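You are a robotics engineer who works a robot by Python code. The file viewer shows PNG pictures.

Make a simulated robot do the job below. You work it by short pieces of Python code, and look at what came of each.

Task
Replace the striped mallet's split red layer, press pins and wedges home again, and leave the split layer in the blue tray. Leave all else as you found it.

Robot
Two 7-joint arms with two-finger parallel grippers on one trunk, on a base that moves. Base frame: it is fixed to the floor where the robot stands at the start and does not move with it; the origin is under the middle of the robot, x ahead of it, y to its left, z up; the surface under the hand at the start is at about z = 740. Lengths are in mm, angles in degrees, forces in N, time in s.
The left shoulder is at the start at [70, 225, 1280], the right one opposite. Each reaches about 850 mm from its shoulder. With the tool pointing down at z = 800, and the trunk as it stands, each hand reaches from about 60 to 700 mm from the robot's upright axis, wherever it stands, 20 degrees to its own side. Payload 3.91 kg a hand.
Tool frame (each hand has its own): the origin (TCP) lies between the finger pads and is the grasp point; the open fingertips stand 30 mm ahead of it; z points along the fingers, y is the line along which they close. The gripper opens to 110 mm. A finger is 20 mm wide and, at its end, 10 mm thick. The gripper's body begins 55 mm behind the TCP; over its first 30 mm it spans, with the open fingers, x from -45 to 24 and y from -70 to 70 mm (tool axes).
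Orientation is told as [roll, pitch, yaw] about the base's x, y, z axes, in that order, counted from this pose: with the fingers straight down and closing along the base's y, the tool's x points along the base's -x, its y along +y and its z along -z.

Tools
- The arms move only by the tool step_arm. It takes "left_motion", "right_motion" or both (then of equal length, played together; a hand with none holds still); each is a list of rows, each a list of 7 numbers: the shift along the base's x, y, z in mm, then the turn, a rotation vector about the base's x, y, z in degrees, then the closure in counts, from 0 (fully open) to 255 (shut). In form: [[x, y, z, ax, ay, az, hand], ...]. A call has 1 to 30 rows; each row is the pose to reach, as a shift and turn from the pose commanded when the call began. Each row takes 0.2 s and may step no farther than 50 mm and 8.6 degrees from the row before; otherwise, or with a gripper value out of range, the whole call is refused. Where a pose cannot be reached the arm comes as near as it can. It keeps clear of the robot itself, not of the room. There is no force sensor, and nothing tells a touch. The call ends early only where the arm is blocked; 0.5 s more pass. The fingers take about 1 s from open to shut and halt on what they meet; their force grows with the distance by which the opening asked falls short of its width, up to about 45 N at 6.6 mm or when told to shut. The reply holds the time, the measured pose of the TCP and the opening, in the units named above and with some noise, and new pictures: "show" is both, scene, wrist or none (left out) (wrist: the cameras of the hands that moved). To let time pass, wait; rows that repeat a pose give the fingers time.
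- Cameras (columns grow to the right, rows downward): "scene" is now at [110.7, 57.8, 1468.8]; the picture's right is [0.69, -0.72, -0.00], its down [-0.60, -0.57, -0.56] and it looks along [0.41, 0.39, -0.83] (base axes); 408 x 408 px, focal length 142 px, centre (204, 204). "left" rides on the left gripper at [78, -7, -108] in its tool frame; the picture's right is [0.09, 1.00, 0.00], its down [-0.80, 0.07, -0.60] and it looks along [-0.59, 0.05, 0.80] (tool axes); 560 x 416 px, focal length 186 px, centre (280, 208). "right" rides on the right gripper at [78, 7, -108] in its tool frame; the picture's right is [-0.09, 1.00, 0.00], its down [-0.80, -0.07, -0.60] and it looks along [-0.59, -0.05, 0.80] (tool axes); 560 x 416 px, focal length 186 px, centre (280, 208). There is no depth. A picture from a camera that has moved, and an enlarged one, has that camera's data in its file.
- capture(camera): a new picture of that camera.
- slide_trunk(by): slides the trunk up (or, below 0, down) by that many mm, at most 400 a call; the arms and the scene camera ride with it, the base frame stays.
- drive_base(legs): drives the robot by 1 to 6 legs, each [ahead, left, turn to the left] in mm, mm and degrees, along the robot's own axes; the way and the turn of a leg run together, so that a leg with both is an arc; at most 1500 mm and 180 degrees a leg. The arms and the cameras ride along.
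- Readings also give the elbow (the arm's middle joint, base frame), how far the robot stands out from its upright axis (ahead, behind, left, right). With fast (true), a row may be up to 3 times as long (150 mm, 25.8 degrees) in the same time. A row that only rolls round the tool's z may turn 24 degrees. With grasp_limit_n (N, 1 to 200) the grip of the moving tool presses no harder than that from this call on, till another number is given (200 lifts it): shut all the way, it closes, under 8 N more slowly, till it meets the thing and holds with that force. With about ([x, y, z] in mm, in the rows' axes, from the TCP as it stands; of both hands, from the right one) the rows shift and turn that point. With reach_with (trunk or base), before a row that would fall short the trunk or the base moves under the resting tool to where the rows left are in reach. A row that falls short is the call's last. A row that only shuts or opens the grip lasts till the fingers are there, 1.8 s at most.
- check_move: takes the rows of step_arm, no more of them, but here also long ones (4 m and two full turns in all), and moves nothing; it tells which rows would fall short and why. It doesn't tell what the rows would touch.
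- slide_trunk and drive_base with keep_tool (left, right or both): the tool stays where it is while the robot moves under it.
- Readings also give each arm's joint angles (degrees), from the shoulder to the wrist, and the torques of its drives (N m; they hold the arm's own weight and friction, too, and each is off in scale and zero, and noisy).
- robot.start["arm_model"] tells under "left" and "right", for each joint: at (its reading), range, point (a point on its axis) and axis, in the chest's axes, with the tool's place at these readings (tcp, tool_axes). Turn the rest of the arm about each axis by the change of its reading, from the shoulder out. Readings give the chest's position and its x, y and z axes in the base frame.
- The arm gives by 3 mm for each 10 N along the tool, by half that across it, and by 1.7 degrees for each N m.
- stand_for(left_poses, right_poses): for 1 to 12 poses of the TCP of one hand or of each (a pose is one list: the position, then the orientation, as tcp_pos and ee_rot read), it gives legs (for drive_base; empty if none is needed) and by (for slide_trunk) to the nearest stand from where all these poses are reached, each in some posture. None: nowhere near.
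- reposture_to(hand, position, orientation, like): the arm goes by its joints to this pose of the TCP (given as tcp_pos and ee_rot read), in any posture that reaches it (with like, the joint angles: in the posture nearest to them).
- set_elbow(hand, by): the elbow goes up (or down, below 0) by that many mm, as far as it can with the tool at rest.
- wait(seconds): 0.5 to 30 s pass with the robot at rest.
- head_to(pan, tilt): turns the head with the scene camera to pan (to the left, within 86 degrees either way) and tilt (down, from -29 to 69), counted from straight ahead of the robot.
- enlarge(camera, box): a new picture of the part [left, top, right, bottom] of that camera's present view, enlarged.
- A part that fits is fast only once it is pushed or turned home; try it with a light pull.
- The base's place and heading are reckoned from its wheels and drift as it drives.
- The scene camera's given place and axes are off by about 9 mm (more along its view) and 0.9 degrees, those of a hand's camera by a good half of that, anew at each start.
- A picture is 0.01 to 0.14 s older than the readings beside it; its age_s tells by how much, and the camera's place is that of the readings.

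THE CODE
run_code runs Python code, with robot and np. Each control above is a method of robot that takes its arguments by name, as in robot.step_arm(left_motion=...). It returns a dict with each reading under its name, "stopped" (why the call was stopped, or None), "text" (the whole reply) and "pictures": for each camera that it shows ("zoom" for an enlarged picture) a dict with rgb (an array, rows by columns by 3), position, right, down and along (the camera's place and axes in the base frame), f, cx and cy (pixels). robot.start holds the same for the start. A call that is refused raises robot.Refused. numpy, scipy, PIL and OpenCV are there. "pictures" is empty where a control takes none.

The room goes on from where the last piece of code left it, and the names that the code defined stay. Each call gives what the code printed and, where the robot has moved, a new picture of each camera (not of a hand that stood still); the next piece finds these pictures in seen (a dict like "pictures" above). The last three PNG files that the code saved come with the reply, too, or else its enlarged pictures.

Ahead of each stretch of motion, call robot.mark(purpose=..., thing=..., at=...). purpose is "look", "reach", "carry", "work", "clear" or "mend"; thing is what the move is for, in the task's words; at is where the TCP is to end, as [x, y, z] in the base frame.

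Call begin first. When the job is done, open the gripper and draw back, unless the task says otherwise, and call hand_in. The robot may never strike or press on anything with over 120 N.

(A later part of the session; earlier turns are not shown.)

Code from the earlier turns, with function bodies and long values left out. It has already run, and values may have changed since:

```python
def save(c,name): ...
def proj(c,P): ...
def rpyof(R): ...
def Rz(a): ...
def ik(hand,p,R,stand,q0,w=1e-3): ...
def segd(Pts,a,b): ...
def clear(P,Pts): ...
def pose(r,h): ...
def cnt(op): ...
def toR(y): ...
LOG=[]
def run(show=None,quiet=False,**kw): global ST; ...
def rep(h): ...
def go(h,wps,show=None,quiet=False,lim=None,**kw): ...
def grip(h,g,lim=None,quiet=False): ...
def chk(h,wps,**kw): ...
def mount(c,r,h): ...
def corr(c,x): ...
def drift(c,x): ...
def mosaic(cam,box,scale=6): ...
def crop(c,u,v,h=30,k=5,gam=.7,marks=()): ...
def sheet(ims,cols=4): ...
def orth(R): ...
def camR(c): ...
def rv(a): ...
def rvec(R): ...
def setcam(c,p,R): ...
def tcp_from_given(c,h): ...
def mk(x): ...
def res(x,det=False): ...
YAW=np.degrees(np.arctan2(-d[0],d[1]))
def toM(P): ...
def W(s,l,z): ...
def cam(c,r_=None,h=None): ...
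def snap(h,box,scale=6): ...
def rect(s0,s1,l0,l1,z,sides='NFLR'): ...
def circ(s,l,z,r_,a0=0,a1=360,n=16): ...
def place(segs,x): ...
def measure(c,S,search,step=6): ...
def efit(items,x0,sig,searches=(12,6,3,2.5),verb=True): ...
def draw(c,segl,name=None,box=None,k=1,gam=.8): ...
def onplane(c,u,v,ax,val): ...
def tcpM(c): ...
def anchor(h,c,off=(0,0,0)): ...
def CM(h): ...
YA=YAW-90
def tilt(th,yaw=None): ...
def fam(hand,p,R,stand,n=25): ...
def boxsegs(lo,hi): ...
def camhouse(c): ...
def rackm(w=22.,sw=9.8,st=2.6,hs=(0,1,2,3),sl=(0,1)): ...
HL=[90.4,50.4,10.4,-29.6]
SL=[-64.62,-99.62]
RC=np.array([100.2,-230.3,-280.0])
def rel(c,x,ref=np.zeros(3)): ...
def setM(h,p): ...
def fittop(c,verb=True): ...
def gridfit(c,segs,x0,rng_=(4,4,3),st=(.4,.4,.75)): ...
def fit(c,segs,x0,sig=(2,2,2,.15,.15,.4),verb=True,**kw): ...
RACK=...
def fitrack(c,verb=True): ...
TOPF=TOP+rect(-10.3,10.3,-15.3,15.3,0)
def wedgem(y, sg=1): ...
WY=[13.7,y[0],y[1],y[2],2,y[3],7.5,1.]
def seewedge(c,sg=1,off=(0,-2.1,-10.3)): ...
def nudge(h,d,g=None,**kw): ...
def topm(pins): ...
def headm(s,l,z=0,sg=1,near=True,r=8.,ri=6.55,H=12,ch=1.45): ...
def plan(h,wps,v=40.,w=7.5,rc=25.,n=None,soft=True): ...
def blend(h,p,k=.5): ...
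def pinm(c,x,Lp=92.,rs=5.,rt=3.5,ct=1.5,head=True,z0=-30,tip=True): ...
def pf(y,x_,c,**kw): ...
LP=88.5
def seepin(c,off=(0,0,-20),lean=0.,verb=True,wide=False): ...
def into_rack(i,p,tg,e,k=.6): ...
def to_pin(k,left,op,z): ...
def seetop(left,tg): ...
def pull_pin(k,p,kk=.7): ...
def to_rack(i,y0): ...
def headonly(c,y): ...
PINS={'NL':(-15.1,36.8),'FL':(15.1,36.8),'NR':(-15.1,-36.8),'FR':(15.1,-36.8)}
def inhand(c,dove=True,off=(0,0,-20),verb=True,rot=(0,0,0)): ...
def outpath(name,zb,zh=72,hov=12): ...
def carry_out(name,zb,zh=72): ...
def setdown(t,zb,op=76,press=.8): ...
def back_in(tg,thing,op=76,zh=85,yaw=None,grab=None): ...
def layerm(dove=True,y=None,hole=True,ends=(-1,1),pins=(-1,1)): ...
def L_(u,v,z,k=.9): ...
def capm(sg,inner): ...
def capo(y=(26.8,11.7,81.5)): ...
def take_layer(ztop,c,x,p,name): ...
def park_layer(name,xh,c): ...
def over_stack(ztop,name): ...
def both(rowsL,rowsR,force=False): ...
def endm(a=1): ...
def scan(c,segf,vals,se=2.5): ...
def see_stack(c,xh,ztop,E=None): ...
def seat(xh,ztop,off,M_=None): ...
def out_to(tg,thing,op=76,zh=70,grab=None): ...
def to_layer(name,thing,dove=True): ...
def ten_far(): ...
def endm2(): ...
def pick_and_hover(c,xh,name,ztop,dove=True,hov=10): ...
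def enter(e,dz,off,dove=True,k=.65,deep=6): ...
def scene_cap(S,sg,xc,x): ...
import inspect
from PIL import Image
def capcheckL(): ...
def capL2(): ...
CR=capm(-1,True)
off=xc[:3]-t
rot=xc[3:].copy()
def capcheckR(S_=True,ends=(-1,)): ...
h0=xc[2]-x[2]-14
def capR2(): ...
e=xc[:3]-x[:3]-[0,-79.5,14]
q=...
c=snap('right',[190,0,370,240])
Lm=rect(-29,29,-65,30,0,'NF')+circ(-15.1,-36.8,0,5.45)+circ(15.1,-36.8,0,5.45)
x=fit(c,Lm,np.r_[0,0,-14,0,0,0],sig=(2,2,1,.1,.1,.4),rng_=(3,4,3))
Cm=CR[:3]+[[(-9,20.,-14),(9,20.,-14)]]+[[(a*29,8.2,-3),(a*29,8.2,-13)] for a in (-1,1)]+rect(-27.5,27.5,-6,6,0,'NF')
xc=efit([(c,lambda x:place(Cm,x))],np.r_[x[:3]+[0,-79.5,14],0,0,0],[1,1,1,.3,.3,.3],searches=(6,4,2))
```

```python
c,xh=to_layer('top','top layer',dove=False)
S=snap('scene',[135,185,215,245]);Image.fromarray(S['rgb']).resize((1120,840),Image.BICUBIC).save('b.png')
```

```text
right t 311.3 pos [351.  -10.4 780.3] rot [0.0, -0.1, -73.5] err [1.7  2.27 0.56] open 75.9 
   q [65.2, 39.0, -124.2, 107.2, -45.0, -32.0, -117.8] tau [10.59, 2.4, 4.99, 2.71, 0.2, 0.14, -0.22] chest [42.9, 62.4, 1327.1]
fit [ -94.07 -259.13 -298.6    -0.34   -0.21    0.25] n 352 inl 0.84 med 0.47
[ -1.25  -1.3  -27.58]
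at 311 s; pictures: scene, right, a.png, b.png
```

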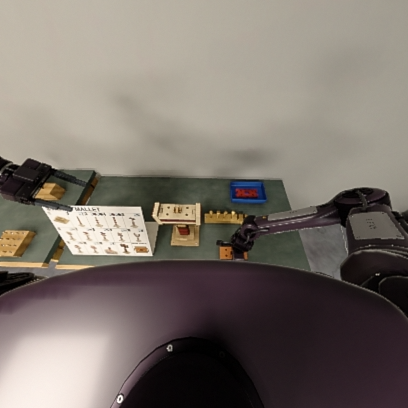

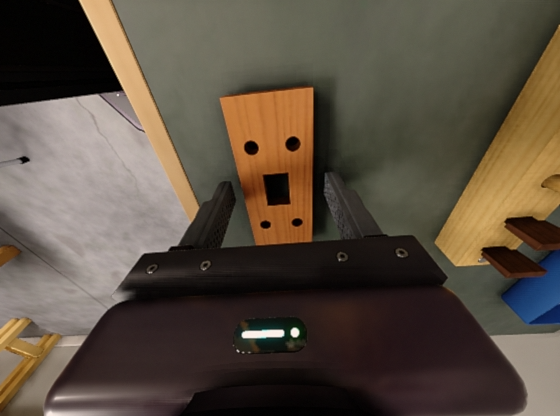

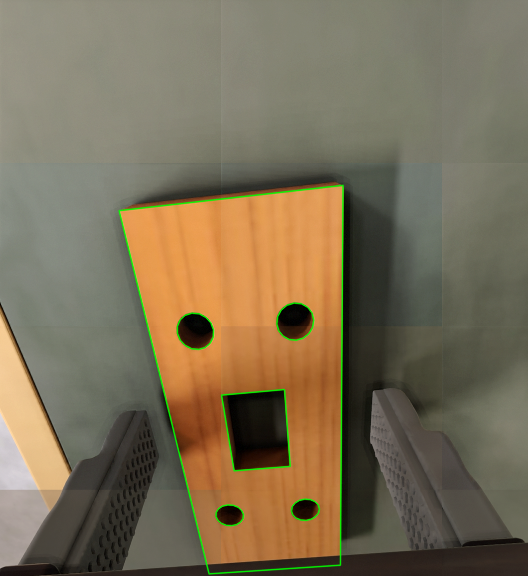

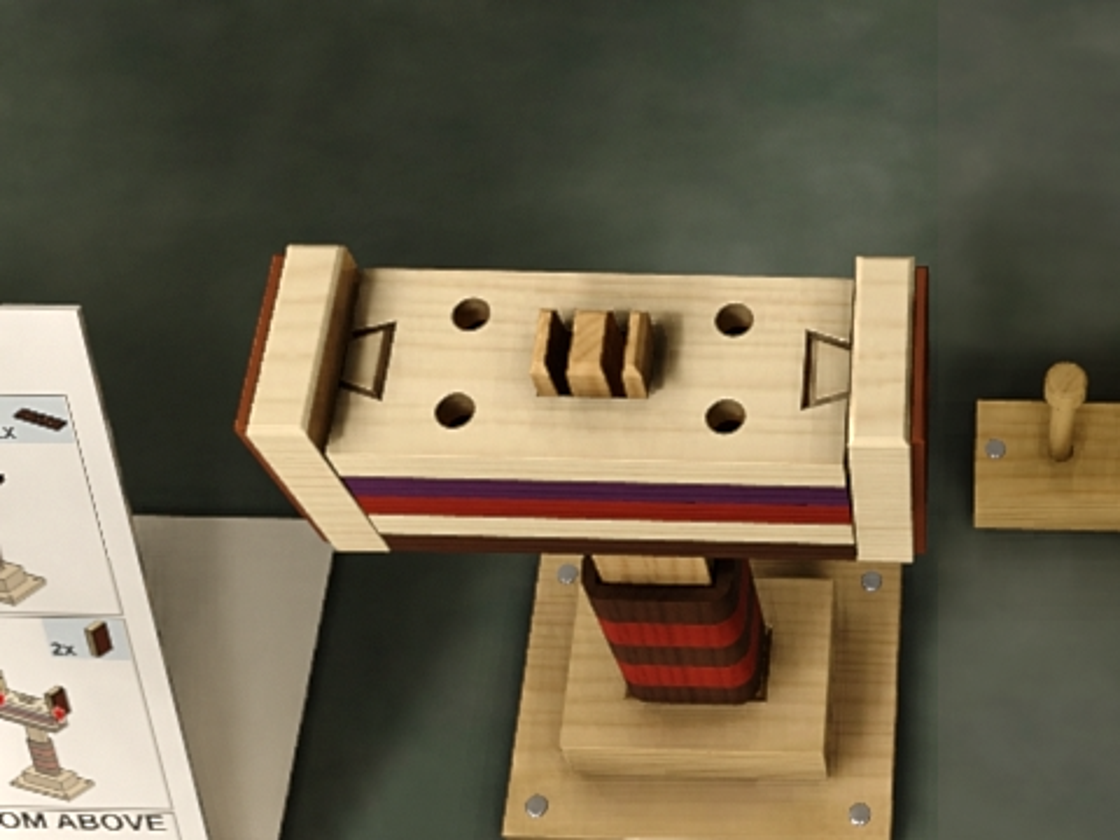

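```python
c,xh,off=pick_and_hover(c,xh,'top layer',0,dove=False,hov=10)
Image.fromarray(c['rgb']).save('a.png')
```

```text
fit [ -94.89 -260.99 -298.35   -0.33   -0.14    0.11] n 364 inl 0.80 med 0.45
layer in hand [ -0.13   0.09 -19.55] tilt [-0.33 -0.14] yaw 0.11439672626828876 hand yaw -0.1322271322294739
right t 318.0 pos [ 367.9  260.5 1093.9] rot [-0.2, -0.1, -73.6] err [ 1.71 -1.91  0.21] open 56.9 
   q [115.9, -4.0, -107.8, 98.5, -66.5, 22.6, -75.7] tau [14.25, 5.16, 7.53, -4.26, 0.16, 0.08, -0.17] chest [44.9, 63.6, 1327.7]
fit [ 0.53 -2.92 24.53 -0.11  0.07  0.11] n 362 inl 0.80 med 0.48
layer in hand [ -0.15   0.13 -19.7 ] tilt [-0.11  0.07] yaw 0.11494917548338505 hand yaw -0.12958409189158715
at 318 s; pictures: scene, right, b.png, a.png
```

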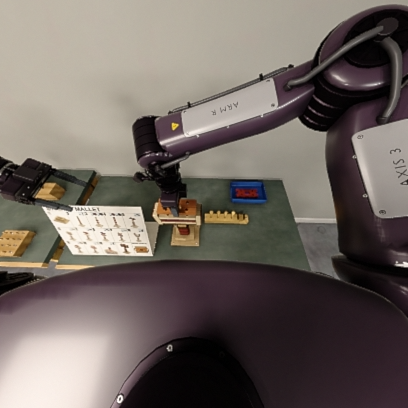

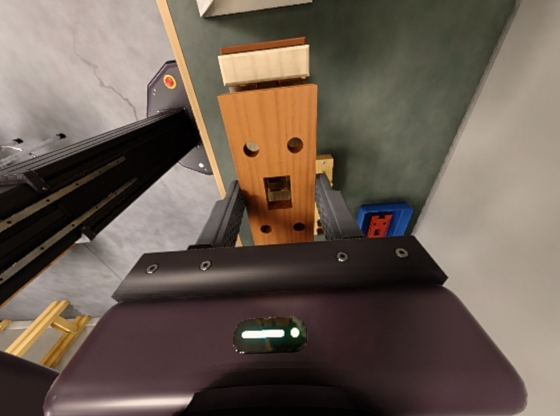

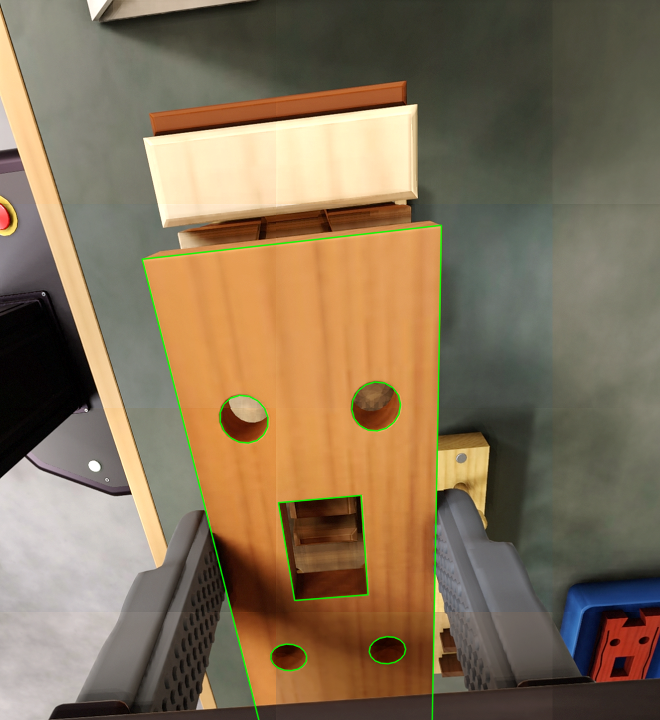

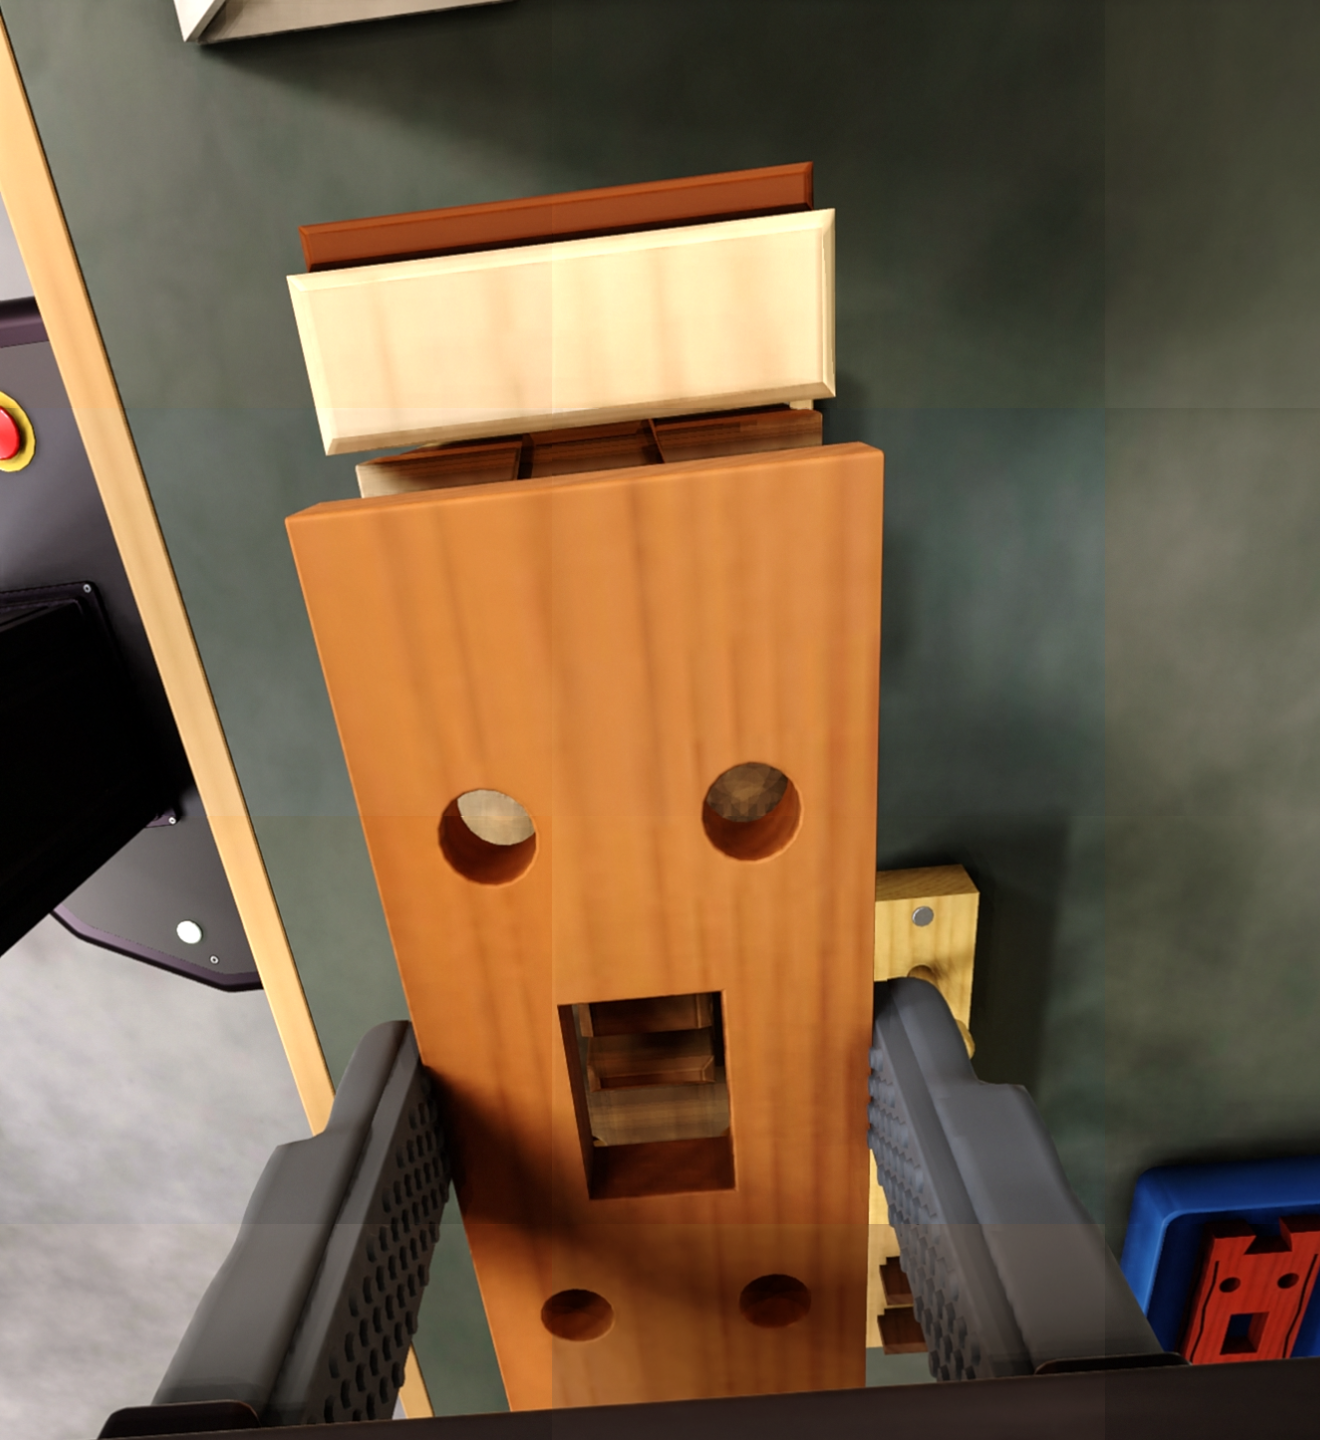

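```python
def see_top(c,xh):
    G=[(a,b) for a in np.arange(-3,2.1,.4) for b in np.arange(-4.5,4.1,.3)]
    g=G[np.argmax(scan(c,lambda v:place(ten_far(),np.r_[v,0,0,0,0]),G))]
    xt=efit([(c,lambda x:place(ten_far(),x))],np.r_[g,0,0,0,0],[1,1,.3,.01,.01,.2],searches=(3,2))
    CT=rect(-29,29,-8,8,-1.45)
    xk=fit(c,CT,np.r_[xt[0],xt[1]+79.5,0,0,0,0],sig=(1,1,1,.1,.1,2),rng_=(3,3,2))
    E=[[(-29,70,0),(-12,70,0)],[(29,70,0),(12,70,0)],[(-29,70,0),(-29,67,0)],[(29,70,0),(29,66,0)]]
    xe=efit([(c,lambda x:place(E,x))],np.r_[xt[:2],xk[2]-14,0,0,0],[1,1,.1,.01,.01,.3],searches=(8,5,3,2))
    print('held-tenon',xh[:3]-xt[:3],'held-cap',xh[:3]-xk[:3]+[0,79.5,0],'held-cream',(xh-xe)[[0,1,5]])
    u=proj(c,place([[(0,74,0)]],xt))[0,0].astype(int);v=proj(c,place([[(0,-8,0)]],xt))[0,0].astype(int)
    a=draw(c,[place(CT,xk),place(E,xe)],box=[u[0]-330,max(0,u[1]-200),u[0]+330,max(0,u[1]-200)+330],k=1.5);b=draw(c,[place(ten_far(),xt)],box=[v[0]-110,v[1]-55,v[0]+110,v[1]+55],k=4.5,gam=.5)
    save(np.vstack([a,b]),'a.png');return xt,xk,xe
xt,xk,xe=see_top(c,xh)
```

```text
fit [ 1.02 -1.51  0.19 -0.   -0.   -0.02] n 69 inl 0.72 med 0.66
fit [-0.8  78.92 -0.36 -0.01 -0.05  0.03] n 136 inl 0.98 med 0.17
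fit [ -0.43  -1.12 -14.36  -0.    -0.    -0.79] n 45 inl 0.87 med 0.44
held-tenon [-0.5  -1.4  24.34] held-cap [ 1.32 -2.33 24.89] held-cream [ 0.96 -1.8   0.9 ]
at 318 s; pictures: a.png
```

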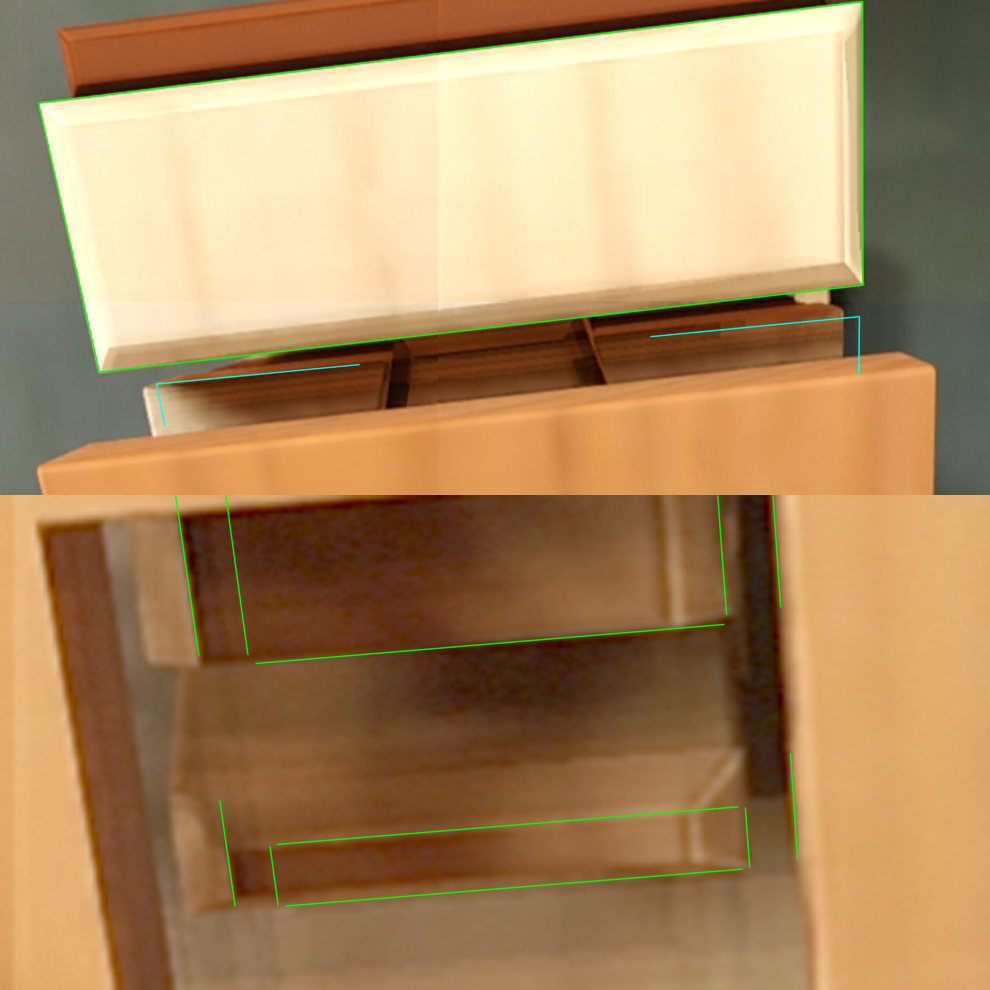

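```python
xt=efit([(c,lambda x:place(ten_far(),x))],np.r_[-.7,-1.5,0,0,0,0],[1,1,.3,.01,.01,.2],searches=(3,2))
E=[[(-29,70,0),(-12,70,0)],[(29,70,0),(12,70,0)],[(-29,70,0),(-29,67,0)],[(29,70,0),(29,66,0)]]
xe=efit([(c,lambda x:place(E,x))],np.r_[-1.6,-.6,-14.3,0,0,0],[1,1,.1,.01,.01,.2],searches=(4,3,2))
print('held-tenon',xh[:3]-xt[:3],'held-cream',(xh-xe)[[0,1,5]])
u=proj(c,place([[(0,74,0)]],xt))[0,0].astype(int);v=proj(c,place([[(0,-8,0)]],xt))[0,0].astype(int)
a=draw(c,[place(E,xe)],box=[u[0]-330,max(0,u[1]-200),u[0]+330,max(0,u[1]-200)+330],k=1.5,gam=.6);b=draw(c,[place(ten_far(),xt)],box=[v[0]-110,v[1]-55,v[0]+110,v[1]+55],k=4.5,gam=.5)
save(np.vstack([a,b]),'a.png')
```

```text
fit [-0.77 -1.68 -0.2   0.    0.   -0.08] n 67 inl 0.55 med 0.74
fit [ -1.18  -0.54 -14.3    0.     0.     0.79] n 43 inl 0.81 med 0.44
held-tenon [ 1.29 -1.24 24.74] held-cream [ 1.71 -2.38 -0.68]
at 318 s; pictures: a.png
```

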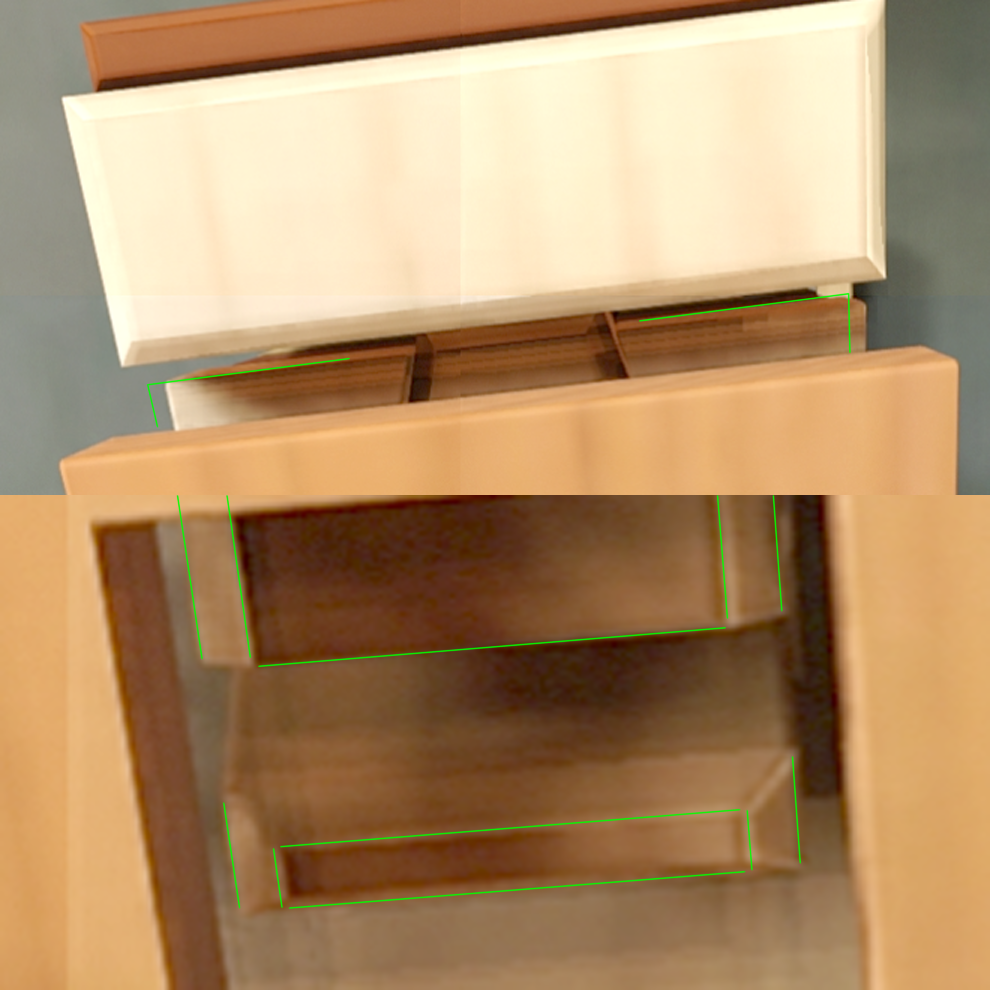

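```python
c,xh=enter((1.3,-1.7),10.7,off,dove=False,k=.7,deep=6)
t=tcpM(c)[0]
CT=rect(-29,29,-8,8,-1.45)
xk=fit(c,CT,np.r_[xh[0],xh[1]+79.5,0,0,0,0],sig=(1,1,1,.1,.1,2),rng_=(3,3,2));print('held-cap',xh[:3]-xk[:3]+[0,79.5,0])
draw(c,[place(layerm(False),xh),place(CT,xk)],'a.png',k=.7)
```

```text
right t 319.5 pos [ 365.5  263.9 1078.2] rot [-0.2, -0.1, -73.6] err [0.52 0.61 1.21] open 56.9 
   q [114.1, -5.3, -109.0, 97.9, -65.5, 20.8, -75.2] tau [14.27, 4.97, 7.6, -3.93, 0.21, 0.18, -0.19] chest [44.9, 63.7, 1327.7]
fit [-0.87  1.22  7.98 -0.21 -0.01  0.11] n 365 inl 0.78 med 0.48
layer in hand [ -0.17   0.14 -19.72] tilt [-0.21 -0.01] yaw 0.11214161727444893 hand yaw -0.13474443285514326
fit [-0.78 81.03 -0.09 -0.04 -0.06  0.09] n 142 inl 0.99 med 0.27
held-cap [-0.09 -0.3   8.07]
at 320 s; pictures: scene, right, a.png
```

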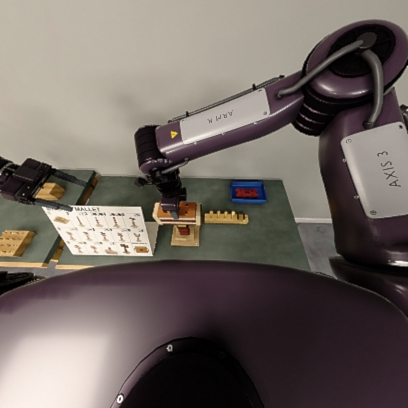

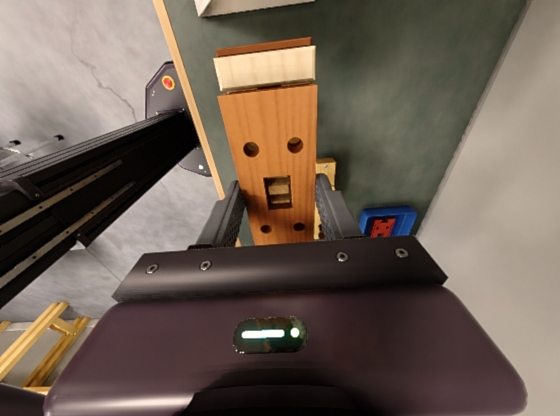

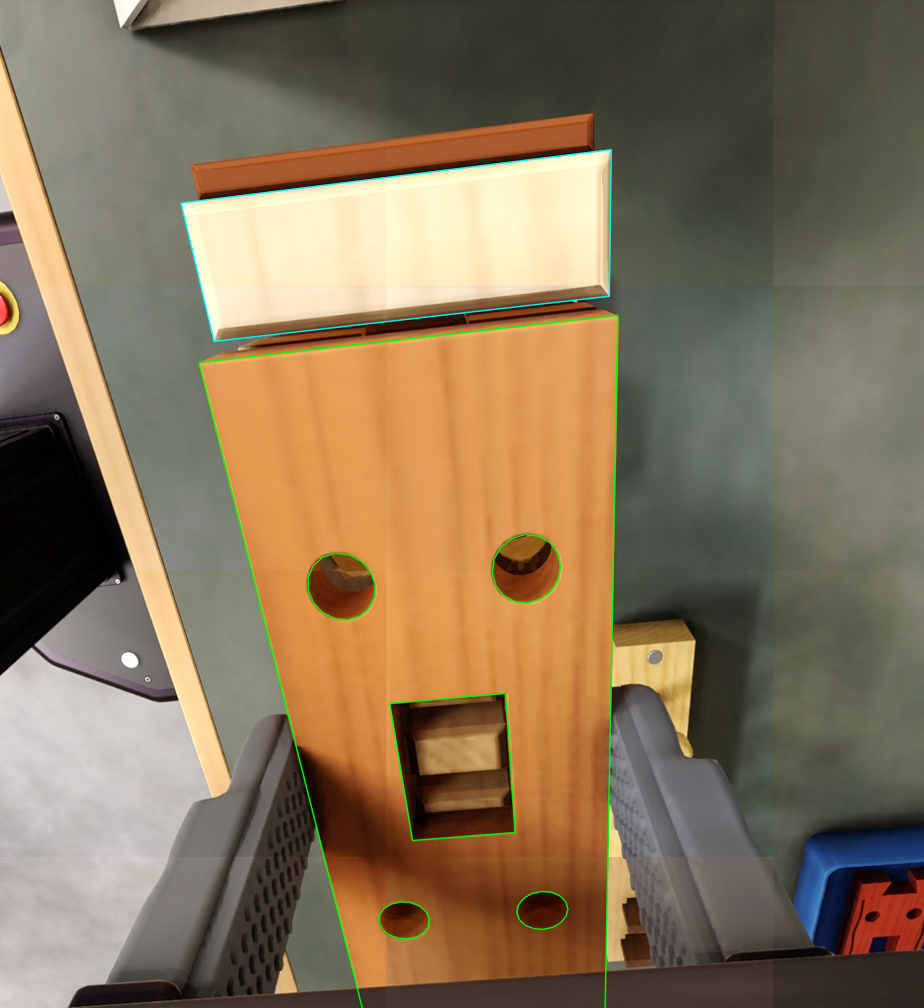

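```python
x=seat(xh,0,off,layerm(False))
c=snap('right',[170,10,390,250])
xk=fit(c,CT,np.r_[x[0],x[1]+79.5,0,0,0,0],sig=(1,1,1,.1,.1,2),rng_=(3,3,2));print('layer-cap',x[:3]-xk[:3]+[0,79.5,0])
draw(c,[place(layerm(False),x)],'a.png',box=[300,450,950,1400],k=1.3,gam=.55)
```

```text
right t 320.2 pos [ 364.4  262.8 1069.6] rot [0.0, -0.3, -73.6] err [-0.58 -0.49  1.09] open 56.9 
   q [113.2, -5.6, -109.7, 97.9, -65.0, 19.8, -75.0] tau [13.88, 5.28, 7.18, -3.08, 0.57, 0.14, -0.13] chest [44.9, 63.6, 1327.8]
fit [-0.94 -0.32 -0.64 -0.29 -0.07  0.1 ] n 369 inl 0.88 med 0.37
seated [-0.94 -0.32 -0.64 -0.29 -0.07  0.1 ] [  1.19  -0.58 -18.75]
fit [-0.86 79.46 -0.41 -0.06 -0.02  0.09] n 148 inl 0.98 med 0.17
layer-cap [-0.08 -0.27 -0.23]
at 321 s; pictures: scene, right, b.png, a.png
```

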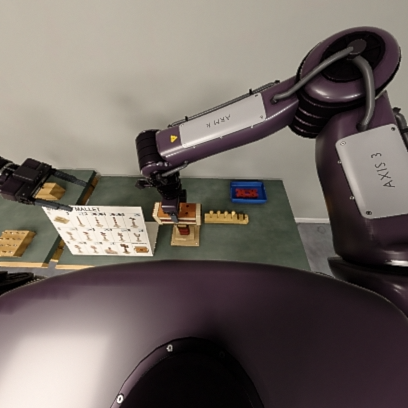

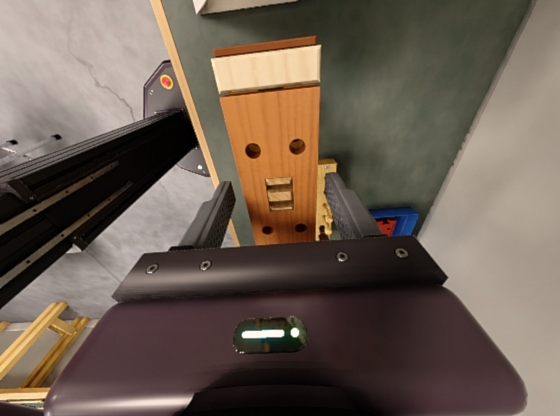

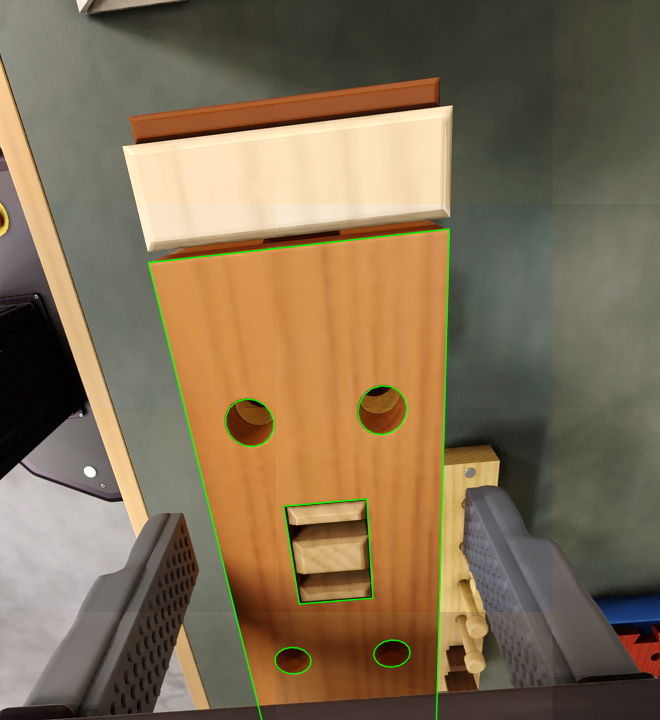

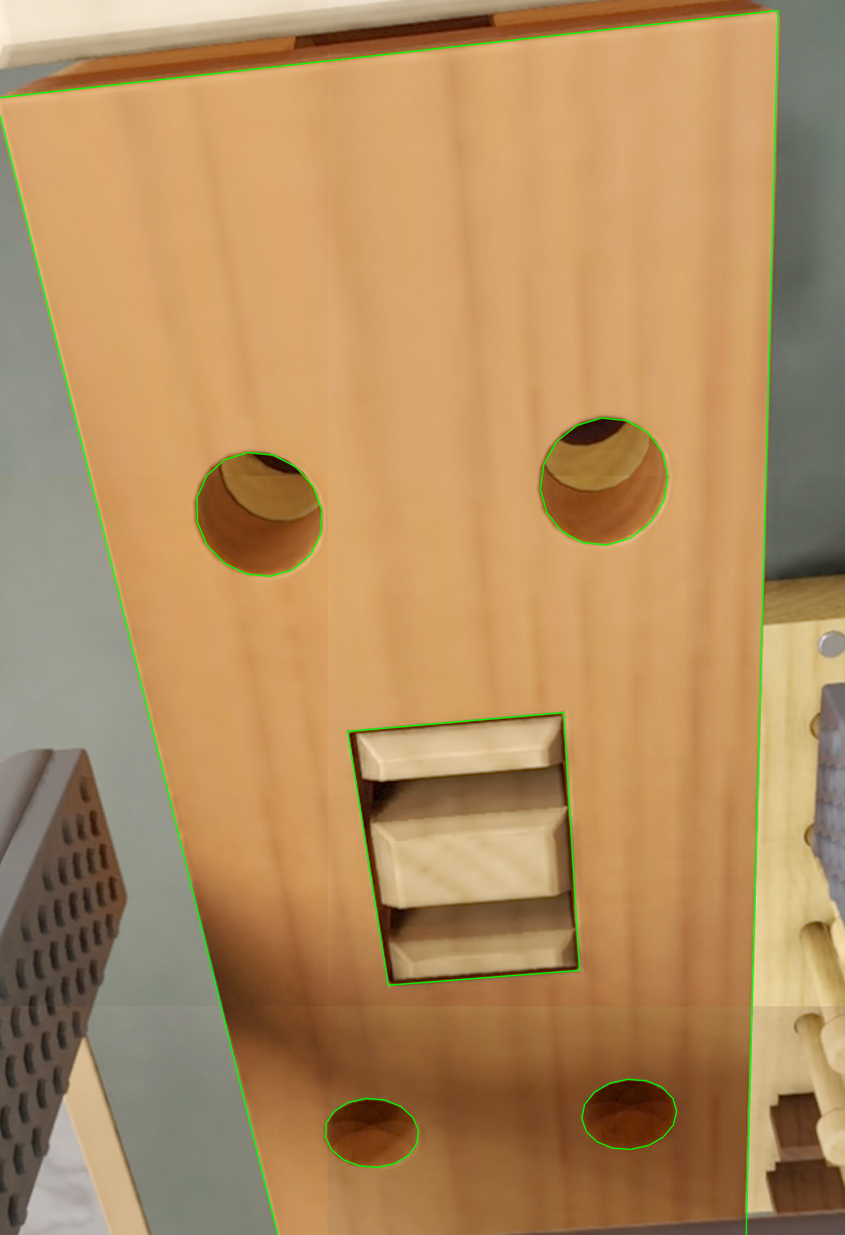

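```python
for i,(h,p,R,r) in enumerate(LOG):
    if h=='right' and r['clock']<150: print(i,r['clock'],toM(p),np.round(rpyof(Rz(-YAW)@R),1),r['right_opening'])
S=snap('scene',[195,195,260,235]);Image.fromarray(S['rgb']).resize((1300,800),Image.BICUBIC).save('a.png')
print(RC,HL,SL,PINS,WY)
```

```text
0 7.8 [-2.03  7.78 94.86] [  0.    0.  -89.5] 49.9
1 9.3 [-0.   9.5 36. ] [  0.   0. -90.] 41.3
2 10.0 [ 0.3   9.23 35.66] [  0.   0. -90.] 26.9
3 11.1 [ 0.3   9.23 47.66] [  0.   0. -90.] 26.9
4 12.2 [ 0.3   9.23 35.66] [  0.   0. -90.] 26.9
6 17.3 [ 0.3   9.23 34.46] [  0.   0. -90.] 26.9
9 21.6 [ 0.3   9.23 50.46] [  0.   0. -90.] 26.9
10 25.5 [ 100.6 -329.3 -188. ] [  0.   0. -90.] 26.9
11 26.5 [ 100.25 -327.82 -211.  ] [  0.   0. -90.] 26.9
12 28.0 [ 100.25 -327.82 -238.  ] [  0.   0. -90.] 26.9
13 29.0 [  99.85 -328.03 -237.28] [  0.   0. -90.] 41.8
14 32.8 [-0.  -5.3 36. ] [  0.   0. -90.] 41.8
15 33.5 [-0.  -5.3 36. ] [  0.   0. -90.] 33.6
16 34.1 [-0.  -5.3 36. ] [  0.   0. -90.] 26.8
17 36.0 [-0.  -5.3 78. ] [  0.   0. -90.] 26.8
18 39.5 [ 100.2  -292.82 -209.  ] [  0.   0. -90.] 26.8
19 40.3 [ 101.5  -289.72 -214.  ] [  0.   0. -90.] 26.8
20 41.7 [ 100.57 -290.86 -238.59] [  0.   0. -90.] 26.8
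21 42.7 [  99.91 -290.67 -238.16] [  0.   0. -90.] 37.7
22 46.6 [-16.45  36.8   47.  ] [  0.   0. -90.] 20.7
23 47.8 [-15.3  36.6  32. ] [  0.   0. -90.] 20.7
24 48.6 [-15.   36.6  32. ] [  0.   0. -90.] 14.4
25 48.9 [-15.   36.6  32. ] [  0.   0. -90.] 14.4
26 51.7 [-15.   36.6 135. ] [  0.   0. -90.] 14.4
27 55.8 [ 100.3 -259.9 -165.3] [  0.   0. -90.] 14.4
28 57.6 [ 100.39 -259.75 -194.02] [  0.   0. -90.] 14.4
29 58.3 [ 100.47 -260.05 -193.71] [  0.   0. -90.] 28.4
30 62.2 [15.2 36.6 34. ] [  0.   0. -90.] 28.4
31 63.2 [15.2 36.6 32. ] [  0.   0. -90.] 20.6
32 64.0 [15.2 36.6 32. ] [  0.   0. -90.] 14.3
33 66.2 [ 15.2  36.6 135. ] [  0.   0. -90.] 14.3
34 69.9 [ 100.3 -219.9 -165.3] [  0.   0. -90.] 14.3
35 71.6 [ 100.19 -218.88 -194.29] [  0.   0. -90.] 14.3
36 72.4 [  99.94 -218.85 -194.44] [  0.   0. -90.] 28.4
37 75.9 [-15.  -36.6  47. ] [  0.   0. -90.] 20.2
38 77.0 [-15.  -37.   32.3] [  0.   0. -90.] 20.3
39 77.7 [-15. -37.  32.] [  0.   0. -90.] 14.2
40 78.0 [-15. -37.  32.] [  0.   0. -90.] 14.2
41 80.3 [-15. -37. 135.] [  0.   0. -90.] 14.2
42 83.8 [ 100.3 -179.9 -165.3] [  0.   0. -90.] 14.2
43 85.6 [ 100.34 -178.33 -194.07] [  0.   0. -90.] 14.2
44 86.3 [ 100.61 -178.41 -195.33] [  0.   0. -90.] 28.2
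45 89.8 [ 15.2 -37.   34.5] [  0.   0. -90.] 28.2
46 90.5 [ 15.2 -37.   32. ] [  0.   0. -90.] 14.4
47 90.8 [ 15.2 -37.   32. ] [  0.   0. -90.] 14.4
48 93.0 [ 15.2 -37.  135. ] [  0.   0. -90.] 0.0
50 95.2 [ 14.5 -37.   72. ] [  0.   0. -90.] 30.1
51 96.5 [ 15.05 -37.17  49.03] [  0.   0. -90.] 25.8
52 97.3 [ 15.05 -37.17  49.03] [  0.   0. -90.] 14.1
53 98.7 [ 15.05 -37.17  71.03] [  0.   0. -90.] 14.0
54 100.1 [ 15.05 -37.17  48.53] [  0.   0. -90.] 14.0
56 102.3 [ 14.75 -37.77  44.03] [  0.   0. -90.] 14.0
59 105.4 [ 15.  -37.3  58. ] [  0.   0. -90.] 14.0
60 107.7 [ 15.3 -37.3 130. ] [  0.   0. -90.] 14.0
62 112.4 [ 100.3 -139.9 -169. ] [  0.   0. -90.] 14.0
63 114.4 [ 100.13 -140.18 -198.9 ] [  0.   0. -90.] 14.0
64 115.1 [ 100.64 -139.8  -198.41] [  0.   0. -90.] 28.0
65 118.6 [ 0.  0. 44.] [  0.   0. -90.] 75.9
66 119.9 [ 0.  0. 20.] [  0.    0.  -89.8] 70.1
67 121.1 [ 0.  0. 20.] [  0.    0.  -89.8] 56.7
68 121.4 [ 0.  0. 20.] [  0.    0.  -89.8] 56.7
69 123.0 [ 0.  0. 52.] [  0.    0.  -89.8] 56.7
70 127.0 [ -95.   -260.   -267.43] [  0.    0.  -89.8] 56.7
71 128.0 [ -95.03 -260.19 -279.87] [  0.    0.  -89.8] 56.7
72 128.7 [ -95.03 -260.19 -279.87] [  0.    0.  -89.8] 75.8
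73 132.6 [ -0.  -82.5  46. ] [  0.    0.  -89.8] 75.8
74 134.7 [  0.1 -82.5   5. ] [  0.    0.  -89.8] 70.8
75 135.2 [  0.1 -82.5   5. ] [  0.    0.  -89.8] 61.9
76 136.2 [  0.1 -82.5   5. ] [  0.    0.  -89.8] 57.1
77 138.2 [  0.1 -82.5  77. ] [  0.    0.  -89.8] 57.1
78 142.9 [   0.   -470.   -213.71] [  0.    0.  -89.8] 57.1
79 143.9 [  -0.67 -469.71 -224.74] [  0.    0.  -89.8] 57.1
80 144.9 [  -0.67 -469.71 -224.74] [  0.    0.  -89.8] 76.1
81 149.7 [ 0.  82.5 46. ] [  0.    0.  -89.8] 76.1
[ 100.2 -230.3 -280. ] [90.4, 50.4, 10.4, -29.6] [-64.62, -99.62] {'NL': (-15.1, 36.8), 'FL': (15.1, 36.8), 'NR': (-15.1, -36.8), 'FR': (15.1, -36.8)} [13.7, np.float64(3.262190551543338), np.float64(22.183673536568232), np.float64(9.534941231243625), 2, np.float64(55.464279701455055), 7.5, 1.0]
at 321 s; pictures: a.png
```

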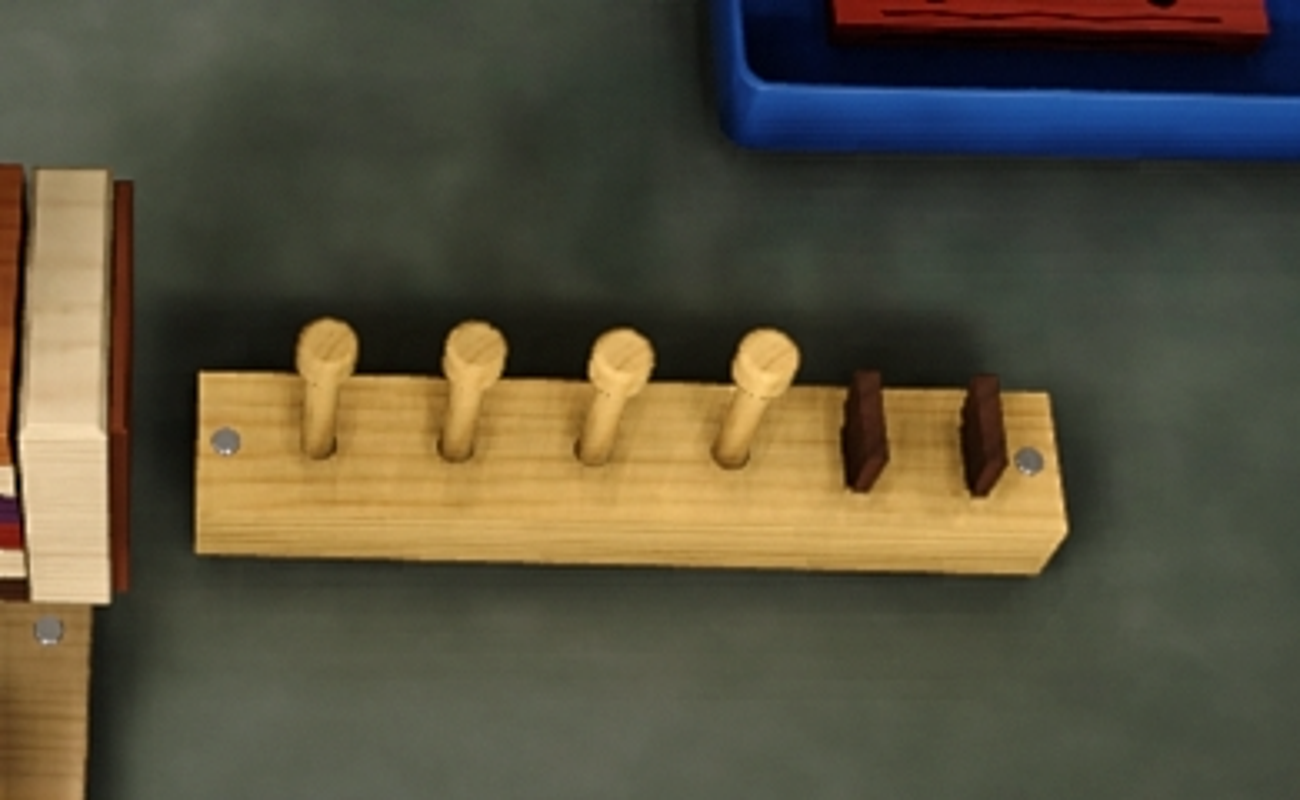

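```python
import types
fs=[n for n,f in globals().items() if isinstance(f,types.FunctionType) and f.__module__ in (None,'__main__',__name__)]
print(fs)
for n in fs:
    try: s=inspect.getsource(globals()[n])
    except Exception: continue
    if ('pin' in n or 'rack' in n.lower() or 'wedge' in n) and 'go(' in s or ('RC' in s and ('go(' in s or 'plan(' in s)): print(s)
print(RACK[:3],len(RACK),len(TOPF),np.array(TOPF).round(1).tolist())
Image.fromarray(S['rgb'][::3,::3]).save('a.png')
```

```text
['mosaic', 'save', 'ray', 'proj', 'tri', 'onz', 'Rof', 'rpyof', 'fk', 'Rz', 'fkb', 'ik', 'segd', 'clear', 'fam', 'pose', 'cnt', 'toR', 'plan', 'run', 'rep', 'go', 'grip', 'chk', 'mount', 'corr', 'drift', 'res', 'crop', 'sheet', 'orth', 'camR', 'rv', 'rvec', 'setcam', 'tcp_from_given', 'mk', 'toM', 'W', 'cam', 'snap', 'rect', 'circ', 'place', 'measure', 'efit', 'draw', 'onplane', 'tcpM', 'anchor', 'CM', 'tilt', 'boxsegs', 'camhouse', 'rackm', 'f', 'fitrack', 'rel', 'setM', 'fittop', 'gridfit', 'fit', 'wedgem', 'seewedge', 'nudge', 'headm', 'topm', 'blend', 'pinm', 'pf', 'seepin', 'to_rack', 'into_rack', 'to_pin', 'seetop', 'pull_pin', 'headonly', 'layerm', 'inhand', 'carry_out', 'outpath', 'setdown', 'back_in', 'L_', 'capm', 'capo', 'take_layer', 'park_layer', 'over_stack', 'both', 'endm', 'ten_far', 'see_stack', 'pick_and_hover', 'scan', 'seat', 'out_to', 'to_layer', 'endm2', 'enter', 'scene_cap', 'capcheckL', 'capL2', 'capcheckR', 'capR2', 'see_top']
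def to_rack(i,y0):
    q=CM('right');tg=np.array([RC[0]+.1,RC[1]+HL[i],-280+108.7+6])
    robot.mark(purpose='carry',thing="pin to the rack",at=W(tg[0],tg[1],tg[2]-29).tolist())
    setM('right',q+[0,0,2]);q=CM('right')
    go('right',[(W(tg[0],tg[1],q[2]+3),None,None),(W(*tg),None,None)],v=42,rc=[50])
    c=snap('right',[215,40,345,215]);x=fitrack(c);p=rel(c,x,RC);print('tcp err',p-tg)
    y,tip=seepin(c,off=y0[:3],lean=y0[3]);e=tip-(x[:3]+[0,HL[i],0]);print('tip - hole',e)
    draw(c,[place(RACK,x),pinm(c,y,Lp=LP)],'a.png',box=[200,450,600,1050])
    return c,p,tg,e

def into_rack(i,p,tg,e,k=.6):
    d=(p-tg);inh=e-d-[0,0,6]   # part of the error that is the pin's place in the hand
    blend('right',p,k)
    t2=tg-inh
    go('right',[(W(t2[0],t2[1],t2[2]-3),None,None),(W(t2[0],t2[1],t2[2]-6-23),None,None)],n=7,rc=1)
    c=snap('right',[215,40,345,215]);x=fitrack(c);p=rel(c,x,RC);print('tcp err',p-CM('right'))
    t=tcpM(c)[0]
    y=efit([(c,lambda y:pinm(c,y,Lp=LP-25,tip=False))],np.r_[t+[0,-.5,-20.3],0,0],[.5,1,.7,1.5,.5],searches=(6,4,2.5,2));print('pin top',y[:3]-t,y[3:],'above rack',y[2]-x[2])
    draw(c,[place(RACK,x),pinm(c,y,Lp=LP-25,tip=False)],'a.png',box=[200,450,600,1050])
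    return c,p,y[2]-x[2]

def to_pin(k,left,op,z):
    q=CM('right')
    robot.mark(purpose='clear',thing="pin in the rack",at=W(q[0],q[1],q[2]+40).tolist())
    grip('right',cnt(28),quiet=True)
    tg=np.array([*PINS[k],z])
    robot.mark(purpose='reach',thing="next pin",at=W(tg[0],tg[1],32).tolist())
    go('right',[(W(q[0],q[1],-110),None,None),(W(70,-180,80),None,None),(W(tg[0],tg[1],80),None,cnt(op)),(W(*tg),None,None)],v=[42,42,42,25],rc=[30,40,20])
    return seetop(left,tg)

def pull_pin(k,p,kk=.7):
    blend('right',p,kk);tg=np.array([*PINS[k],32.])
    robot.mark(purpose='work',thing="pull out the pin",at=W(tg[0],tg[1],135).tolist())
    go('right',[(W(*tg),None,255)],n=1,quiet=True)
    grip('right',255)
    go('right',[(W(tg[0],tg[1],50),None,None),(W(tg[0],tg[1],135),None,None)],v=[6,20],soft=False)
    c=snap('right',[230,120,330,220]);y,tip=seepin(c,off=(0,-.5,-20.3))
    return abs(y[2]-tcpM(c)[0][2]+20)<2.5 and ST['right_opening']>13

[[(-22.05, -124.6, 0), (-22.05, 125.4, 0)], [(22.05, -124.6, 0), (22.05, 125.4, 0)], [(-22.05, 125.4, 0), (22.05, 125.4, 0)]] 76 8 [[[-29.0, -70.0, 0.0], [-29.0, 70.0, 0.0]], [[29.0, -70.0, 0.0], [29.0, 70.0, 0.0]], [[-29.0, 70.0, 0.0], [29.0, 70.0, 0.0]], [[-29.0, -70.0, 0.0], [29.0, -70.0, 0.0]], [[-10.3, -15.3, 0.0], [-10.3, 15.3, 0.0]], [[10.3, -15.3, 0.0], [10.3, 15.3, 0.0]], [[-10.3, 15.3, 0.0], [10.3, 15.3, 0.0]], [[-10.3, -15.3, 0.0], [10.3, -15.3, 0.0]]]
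at 321 s; pictures: a.png
```

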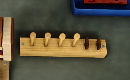

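```python
def to_rackpin(i,zh=70):
    q=CM('right');tg=np.array([RC[0],RC[1]+HL[i],-187.])
    wp=[(W(q[0],q[1],zh),None,None),(W(tg[0],min(tg[1],-150),zh),YA,cnt(32)),(W(tg[0],tg[1],-100),None,None),(W(*tg),None,None)]
    rows=plan('right',wp,v=[25,42,42,36],rc=[15,50,30])
    t_=robot.check_move(right_motion=rows)['text']
    if 'every row' not in t_: print(t_);raise RuntimeError
    robot.mark(purpose='reach',thing='pin in the rack',at=W(tg[0],tg[1],-196.5).tolist())
    run(right=rows)
    return see_rackpin(i)
def see_rackpin(i):
    c=snap('right',[215,40,345,235]);x=fitrack(c);t=tcpM(c)[0]
    y=efit([(c,lambda y:pinm(c,y,Lp=LP-25,tip=False))],np.r_[x[:3]+[0,HL[i],63.5],0,0],[1,1,.7,1.5,1.5],searches=(8,6,4,2.5,2))
    print('pin top - tcp',y[:3]-t,'lean',y[3:],'over hole',y[:3]-x[:3]-[0,HL[i],0])
    draw(c,[place(RACK,x),pinm(c,y,Lp=LP-25,tip=False)],'a.png',box=[150,450,650,1150],k=1.4)
    return c,x,y,t
c,x,y,t=to_rackpin(0)
```

```text
right t 324.5 pos [503.2 161.  865.2] rot [-0.2, -0.2, -73.6] err [1.27 3.6  2.06] open 31.7 
   q [88.6, 7.1, -129.4, 79.5, -50.6, 5.2, -104.1] tau [17.9, 1.48, 6.47, -1.67, 0.19, 0.17, -0.2] chest [43.2, 63.6, 1327.9]
fit [  99.37 -230.02 -279.68    0.23    0.03   -0.04] n 130 inl 0.88 med 0.12
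fit [  99.69 -140.21 -216.15    1.07   -0.12] n 62 inl 0.92 med 0.22
pin top - tcp [ -2.33  -2.82 -30.54] lean [ 1.07 -0.12] over hole [ 0.32 -0.6  63.53]
at 325 s; pictures: scene, right, a.png
```

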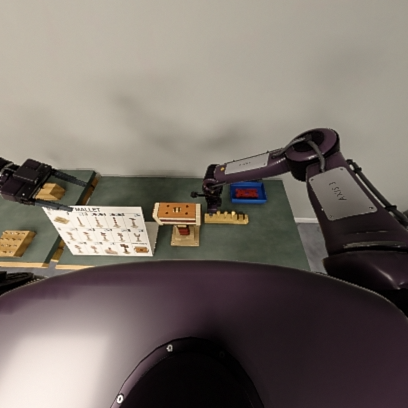

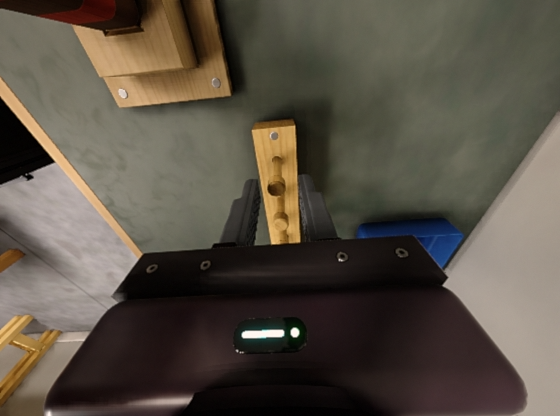

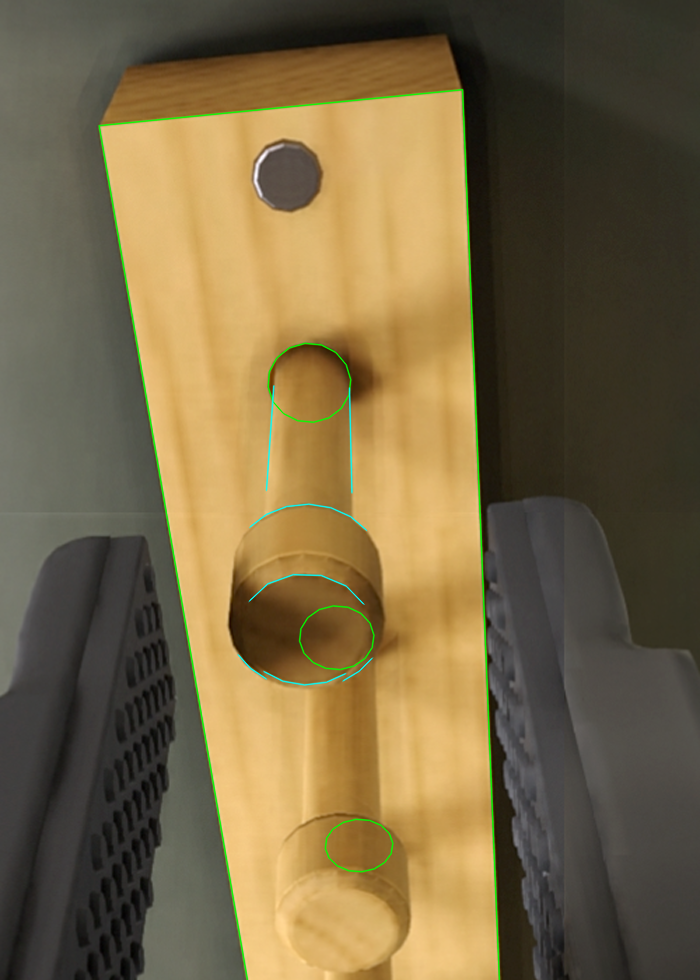

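```python
def grab_rackpin(y,t,dz=-19.5):
    d=y[:3]-t-[0,0,dz];blend('right',t,.4)
    nudge('right',[.7*d[0],.7*d[1],d[2]],g=cnt(24),n=3,quiet=True)
    grip('right',255)
    c=snap('right',[215,40,345,235]);t=tcpM(c)[0]
    y=efit([(c,lambda y:pinm(c,y,Lp=LP-25,tip=False))],np.r_[t+[0,0,dz],y[3],0],[.5,1.5,1,1.5,.5],searches=(8,6,4,2.5,2))
    print('pin top - tcp',y[:3]-t,'lean',y[3:],tcpM(c))
    draw(c,[pinm(c,y,Lp=LP-25,tip=False)],'a.png',box=[200,550,600,1050],k=1.4)
    return y[:3]-t,y[3]
po,pl=grab_rackpin(y,t)
```

```text
right t 326.2 pos [501.8 156.8 850.8] rot [0.0, -0.2, -73.6] err [ 0.46  0.59 -1.85] open 14.2 
   q [87.3, 7.0, -130.2, 78.9, -49.6, 4.2, -104.3] tau [17.51, 1.72, 6.41, -1.81, 0.14, 0.07, -0.15] chest [43.2, 63.4, 1327.9]
fit [  99.89 -140.22 -216.63    1.03    0.2 ] n 63 inl 0.89 med 0.24
pin top - tcp [ -0.05   0.36 -18.15] lean [1.03 0.2 ] (array([  99.94, -140.58, -198.48]), array([  0.08,  -0.18, -90.14]))
at 326 s; pictures: scene, right, a.png
```

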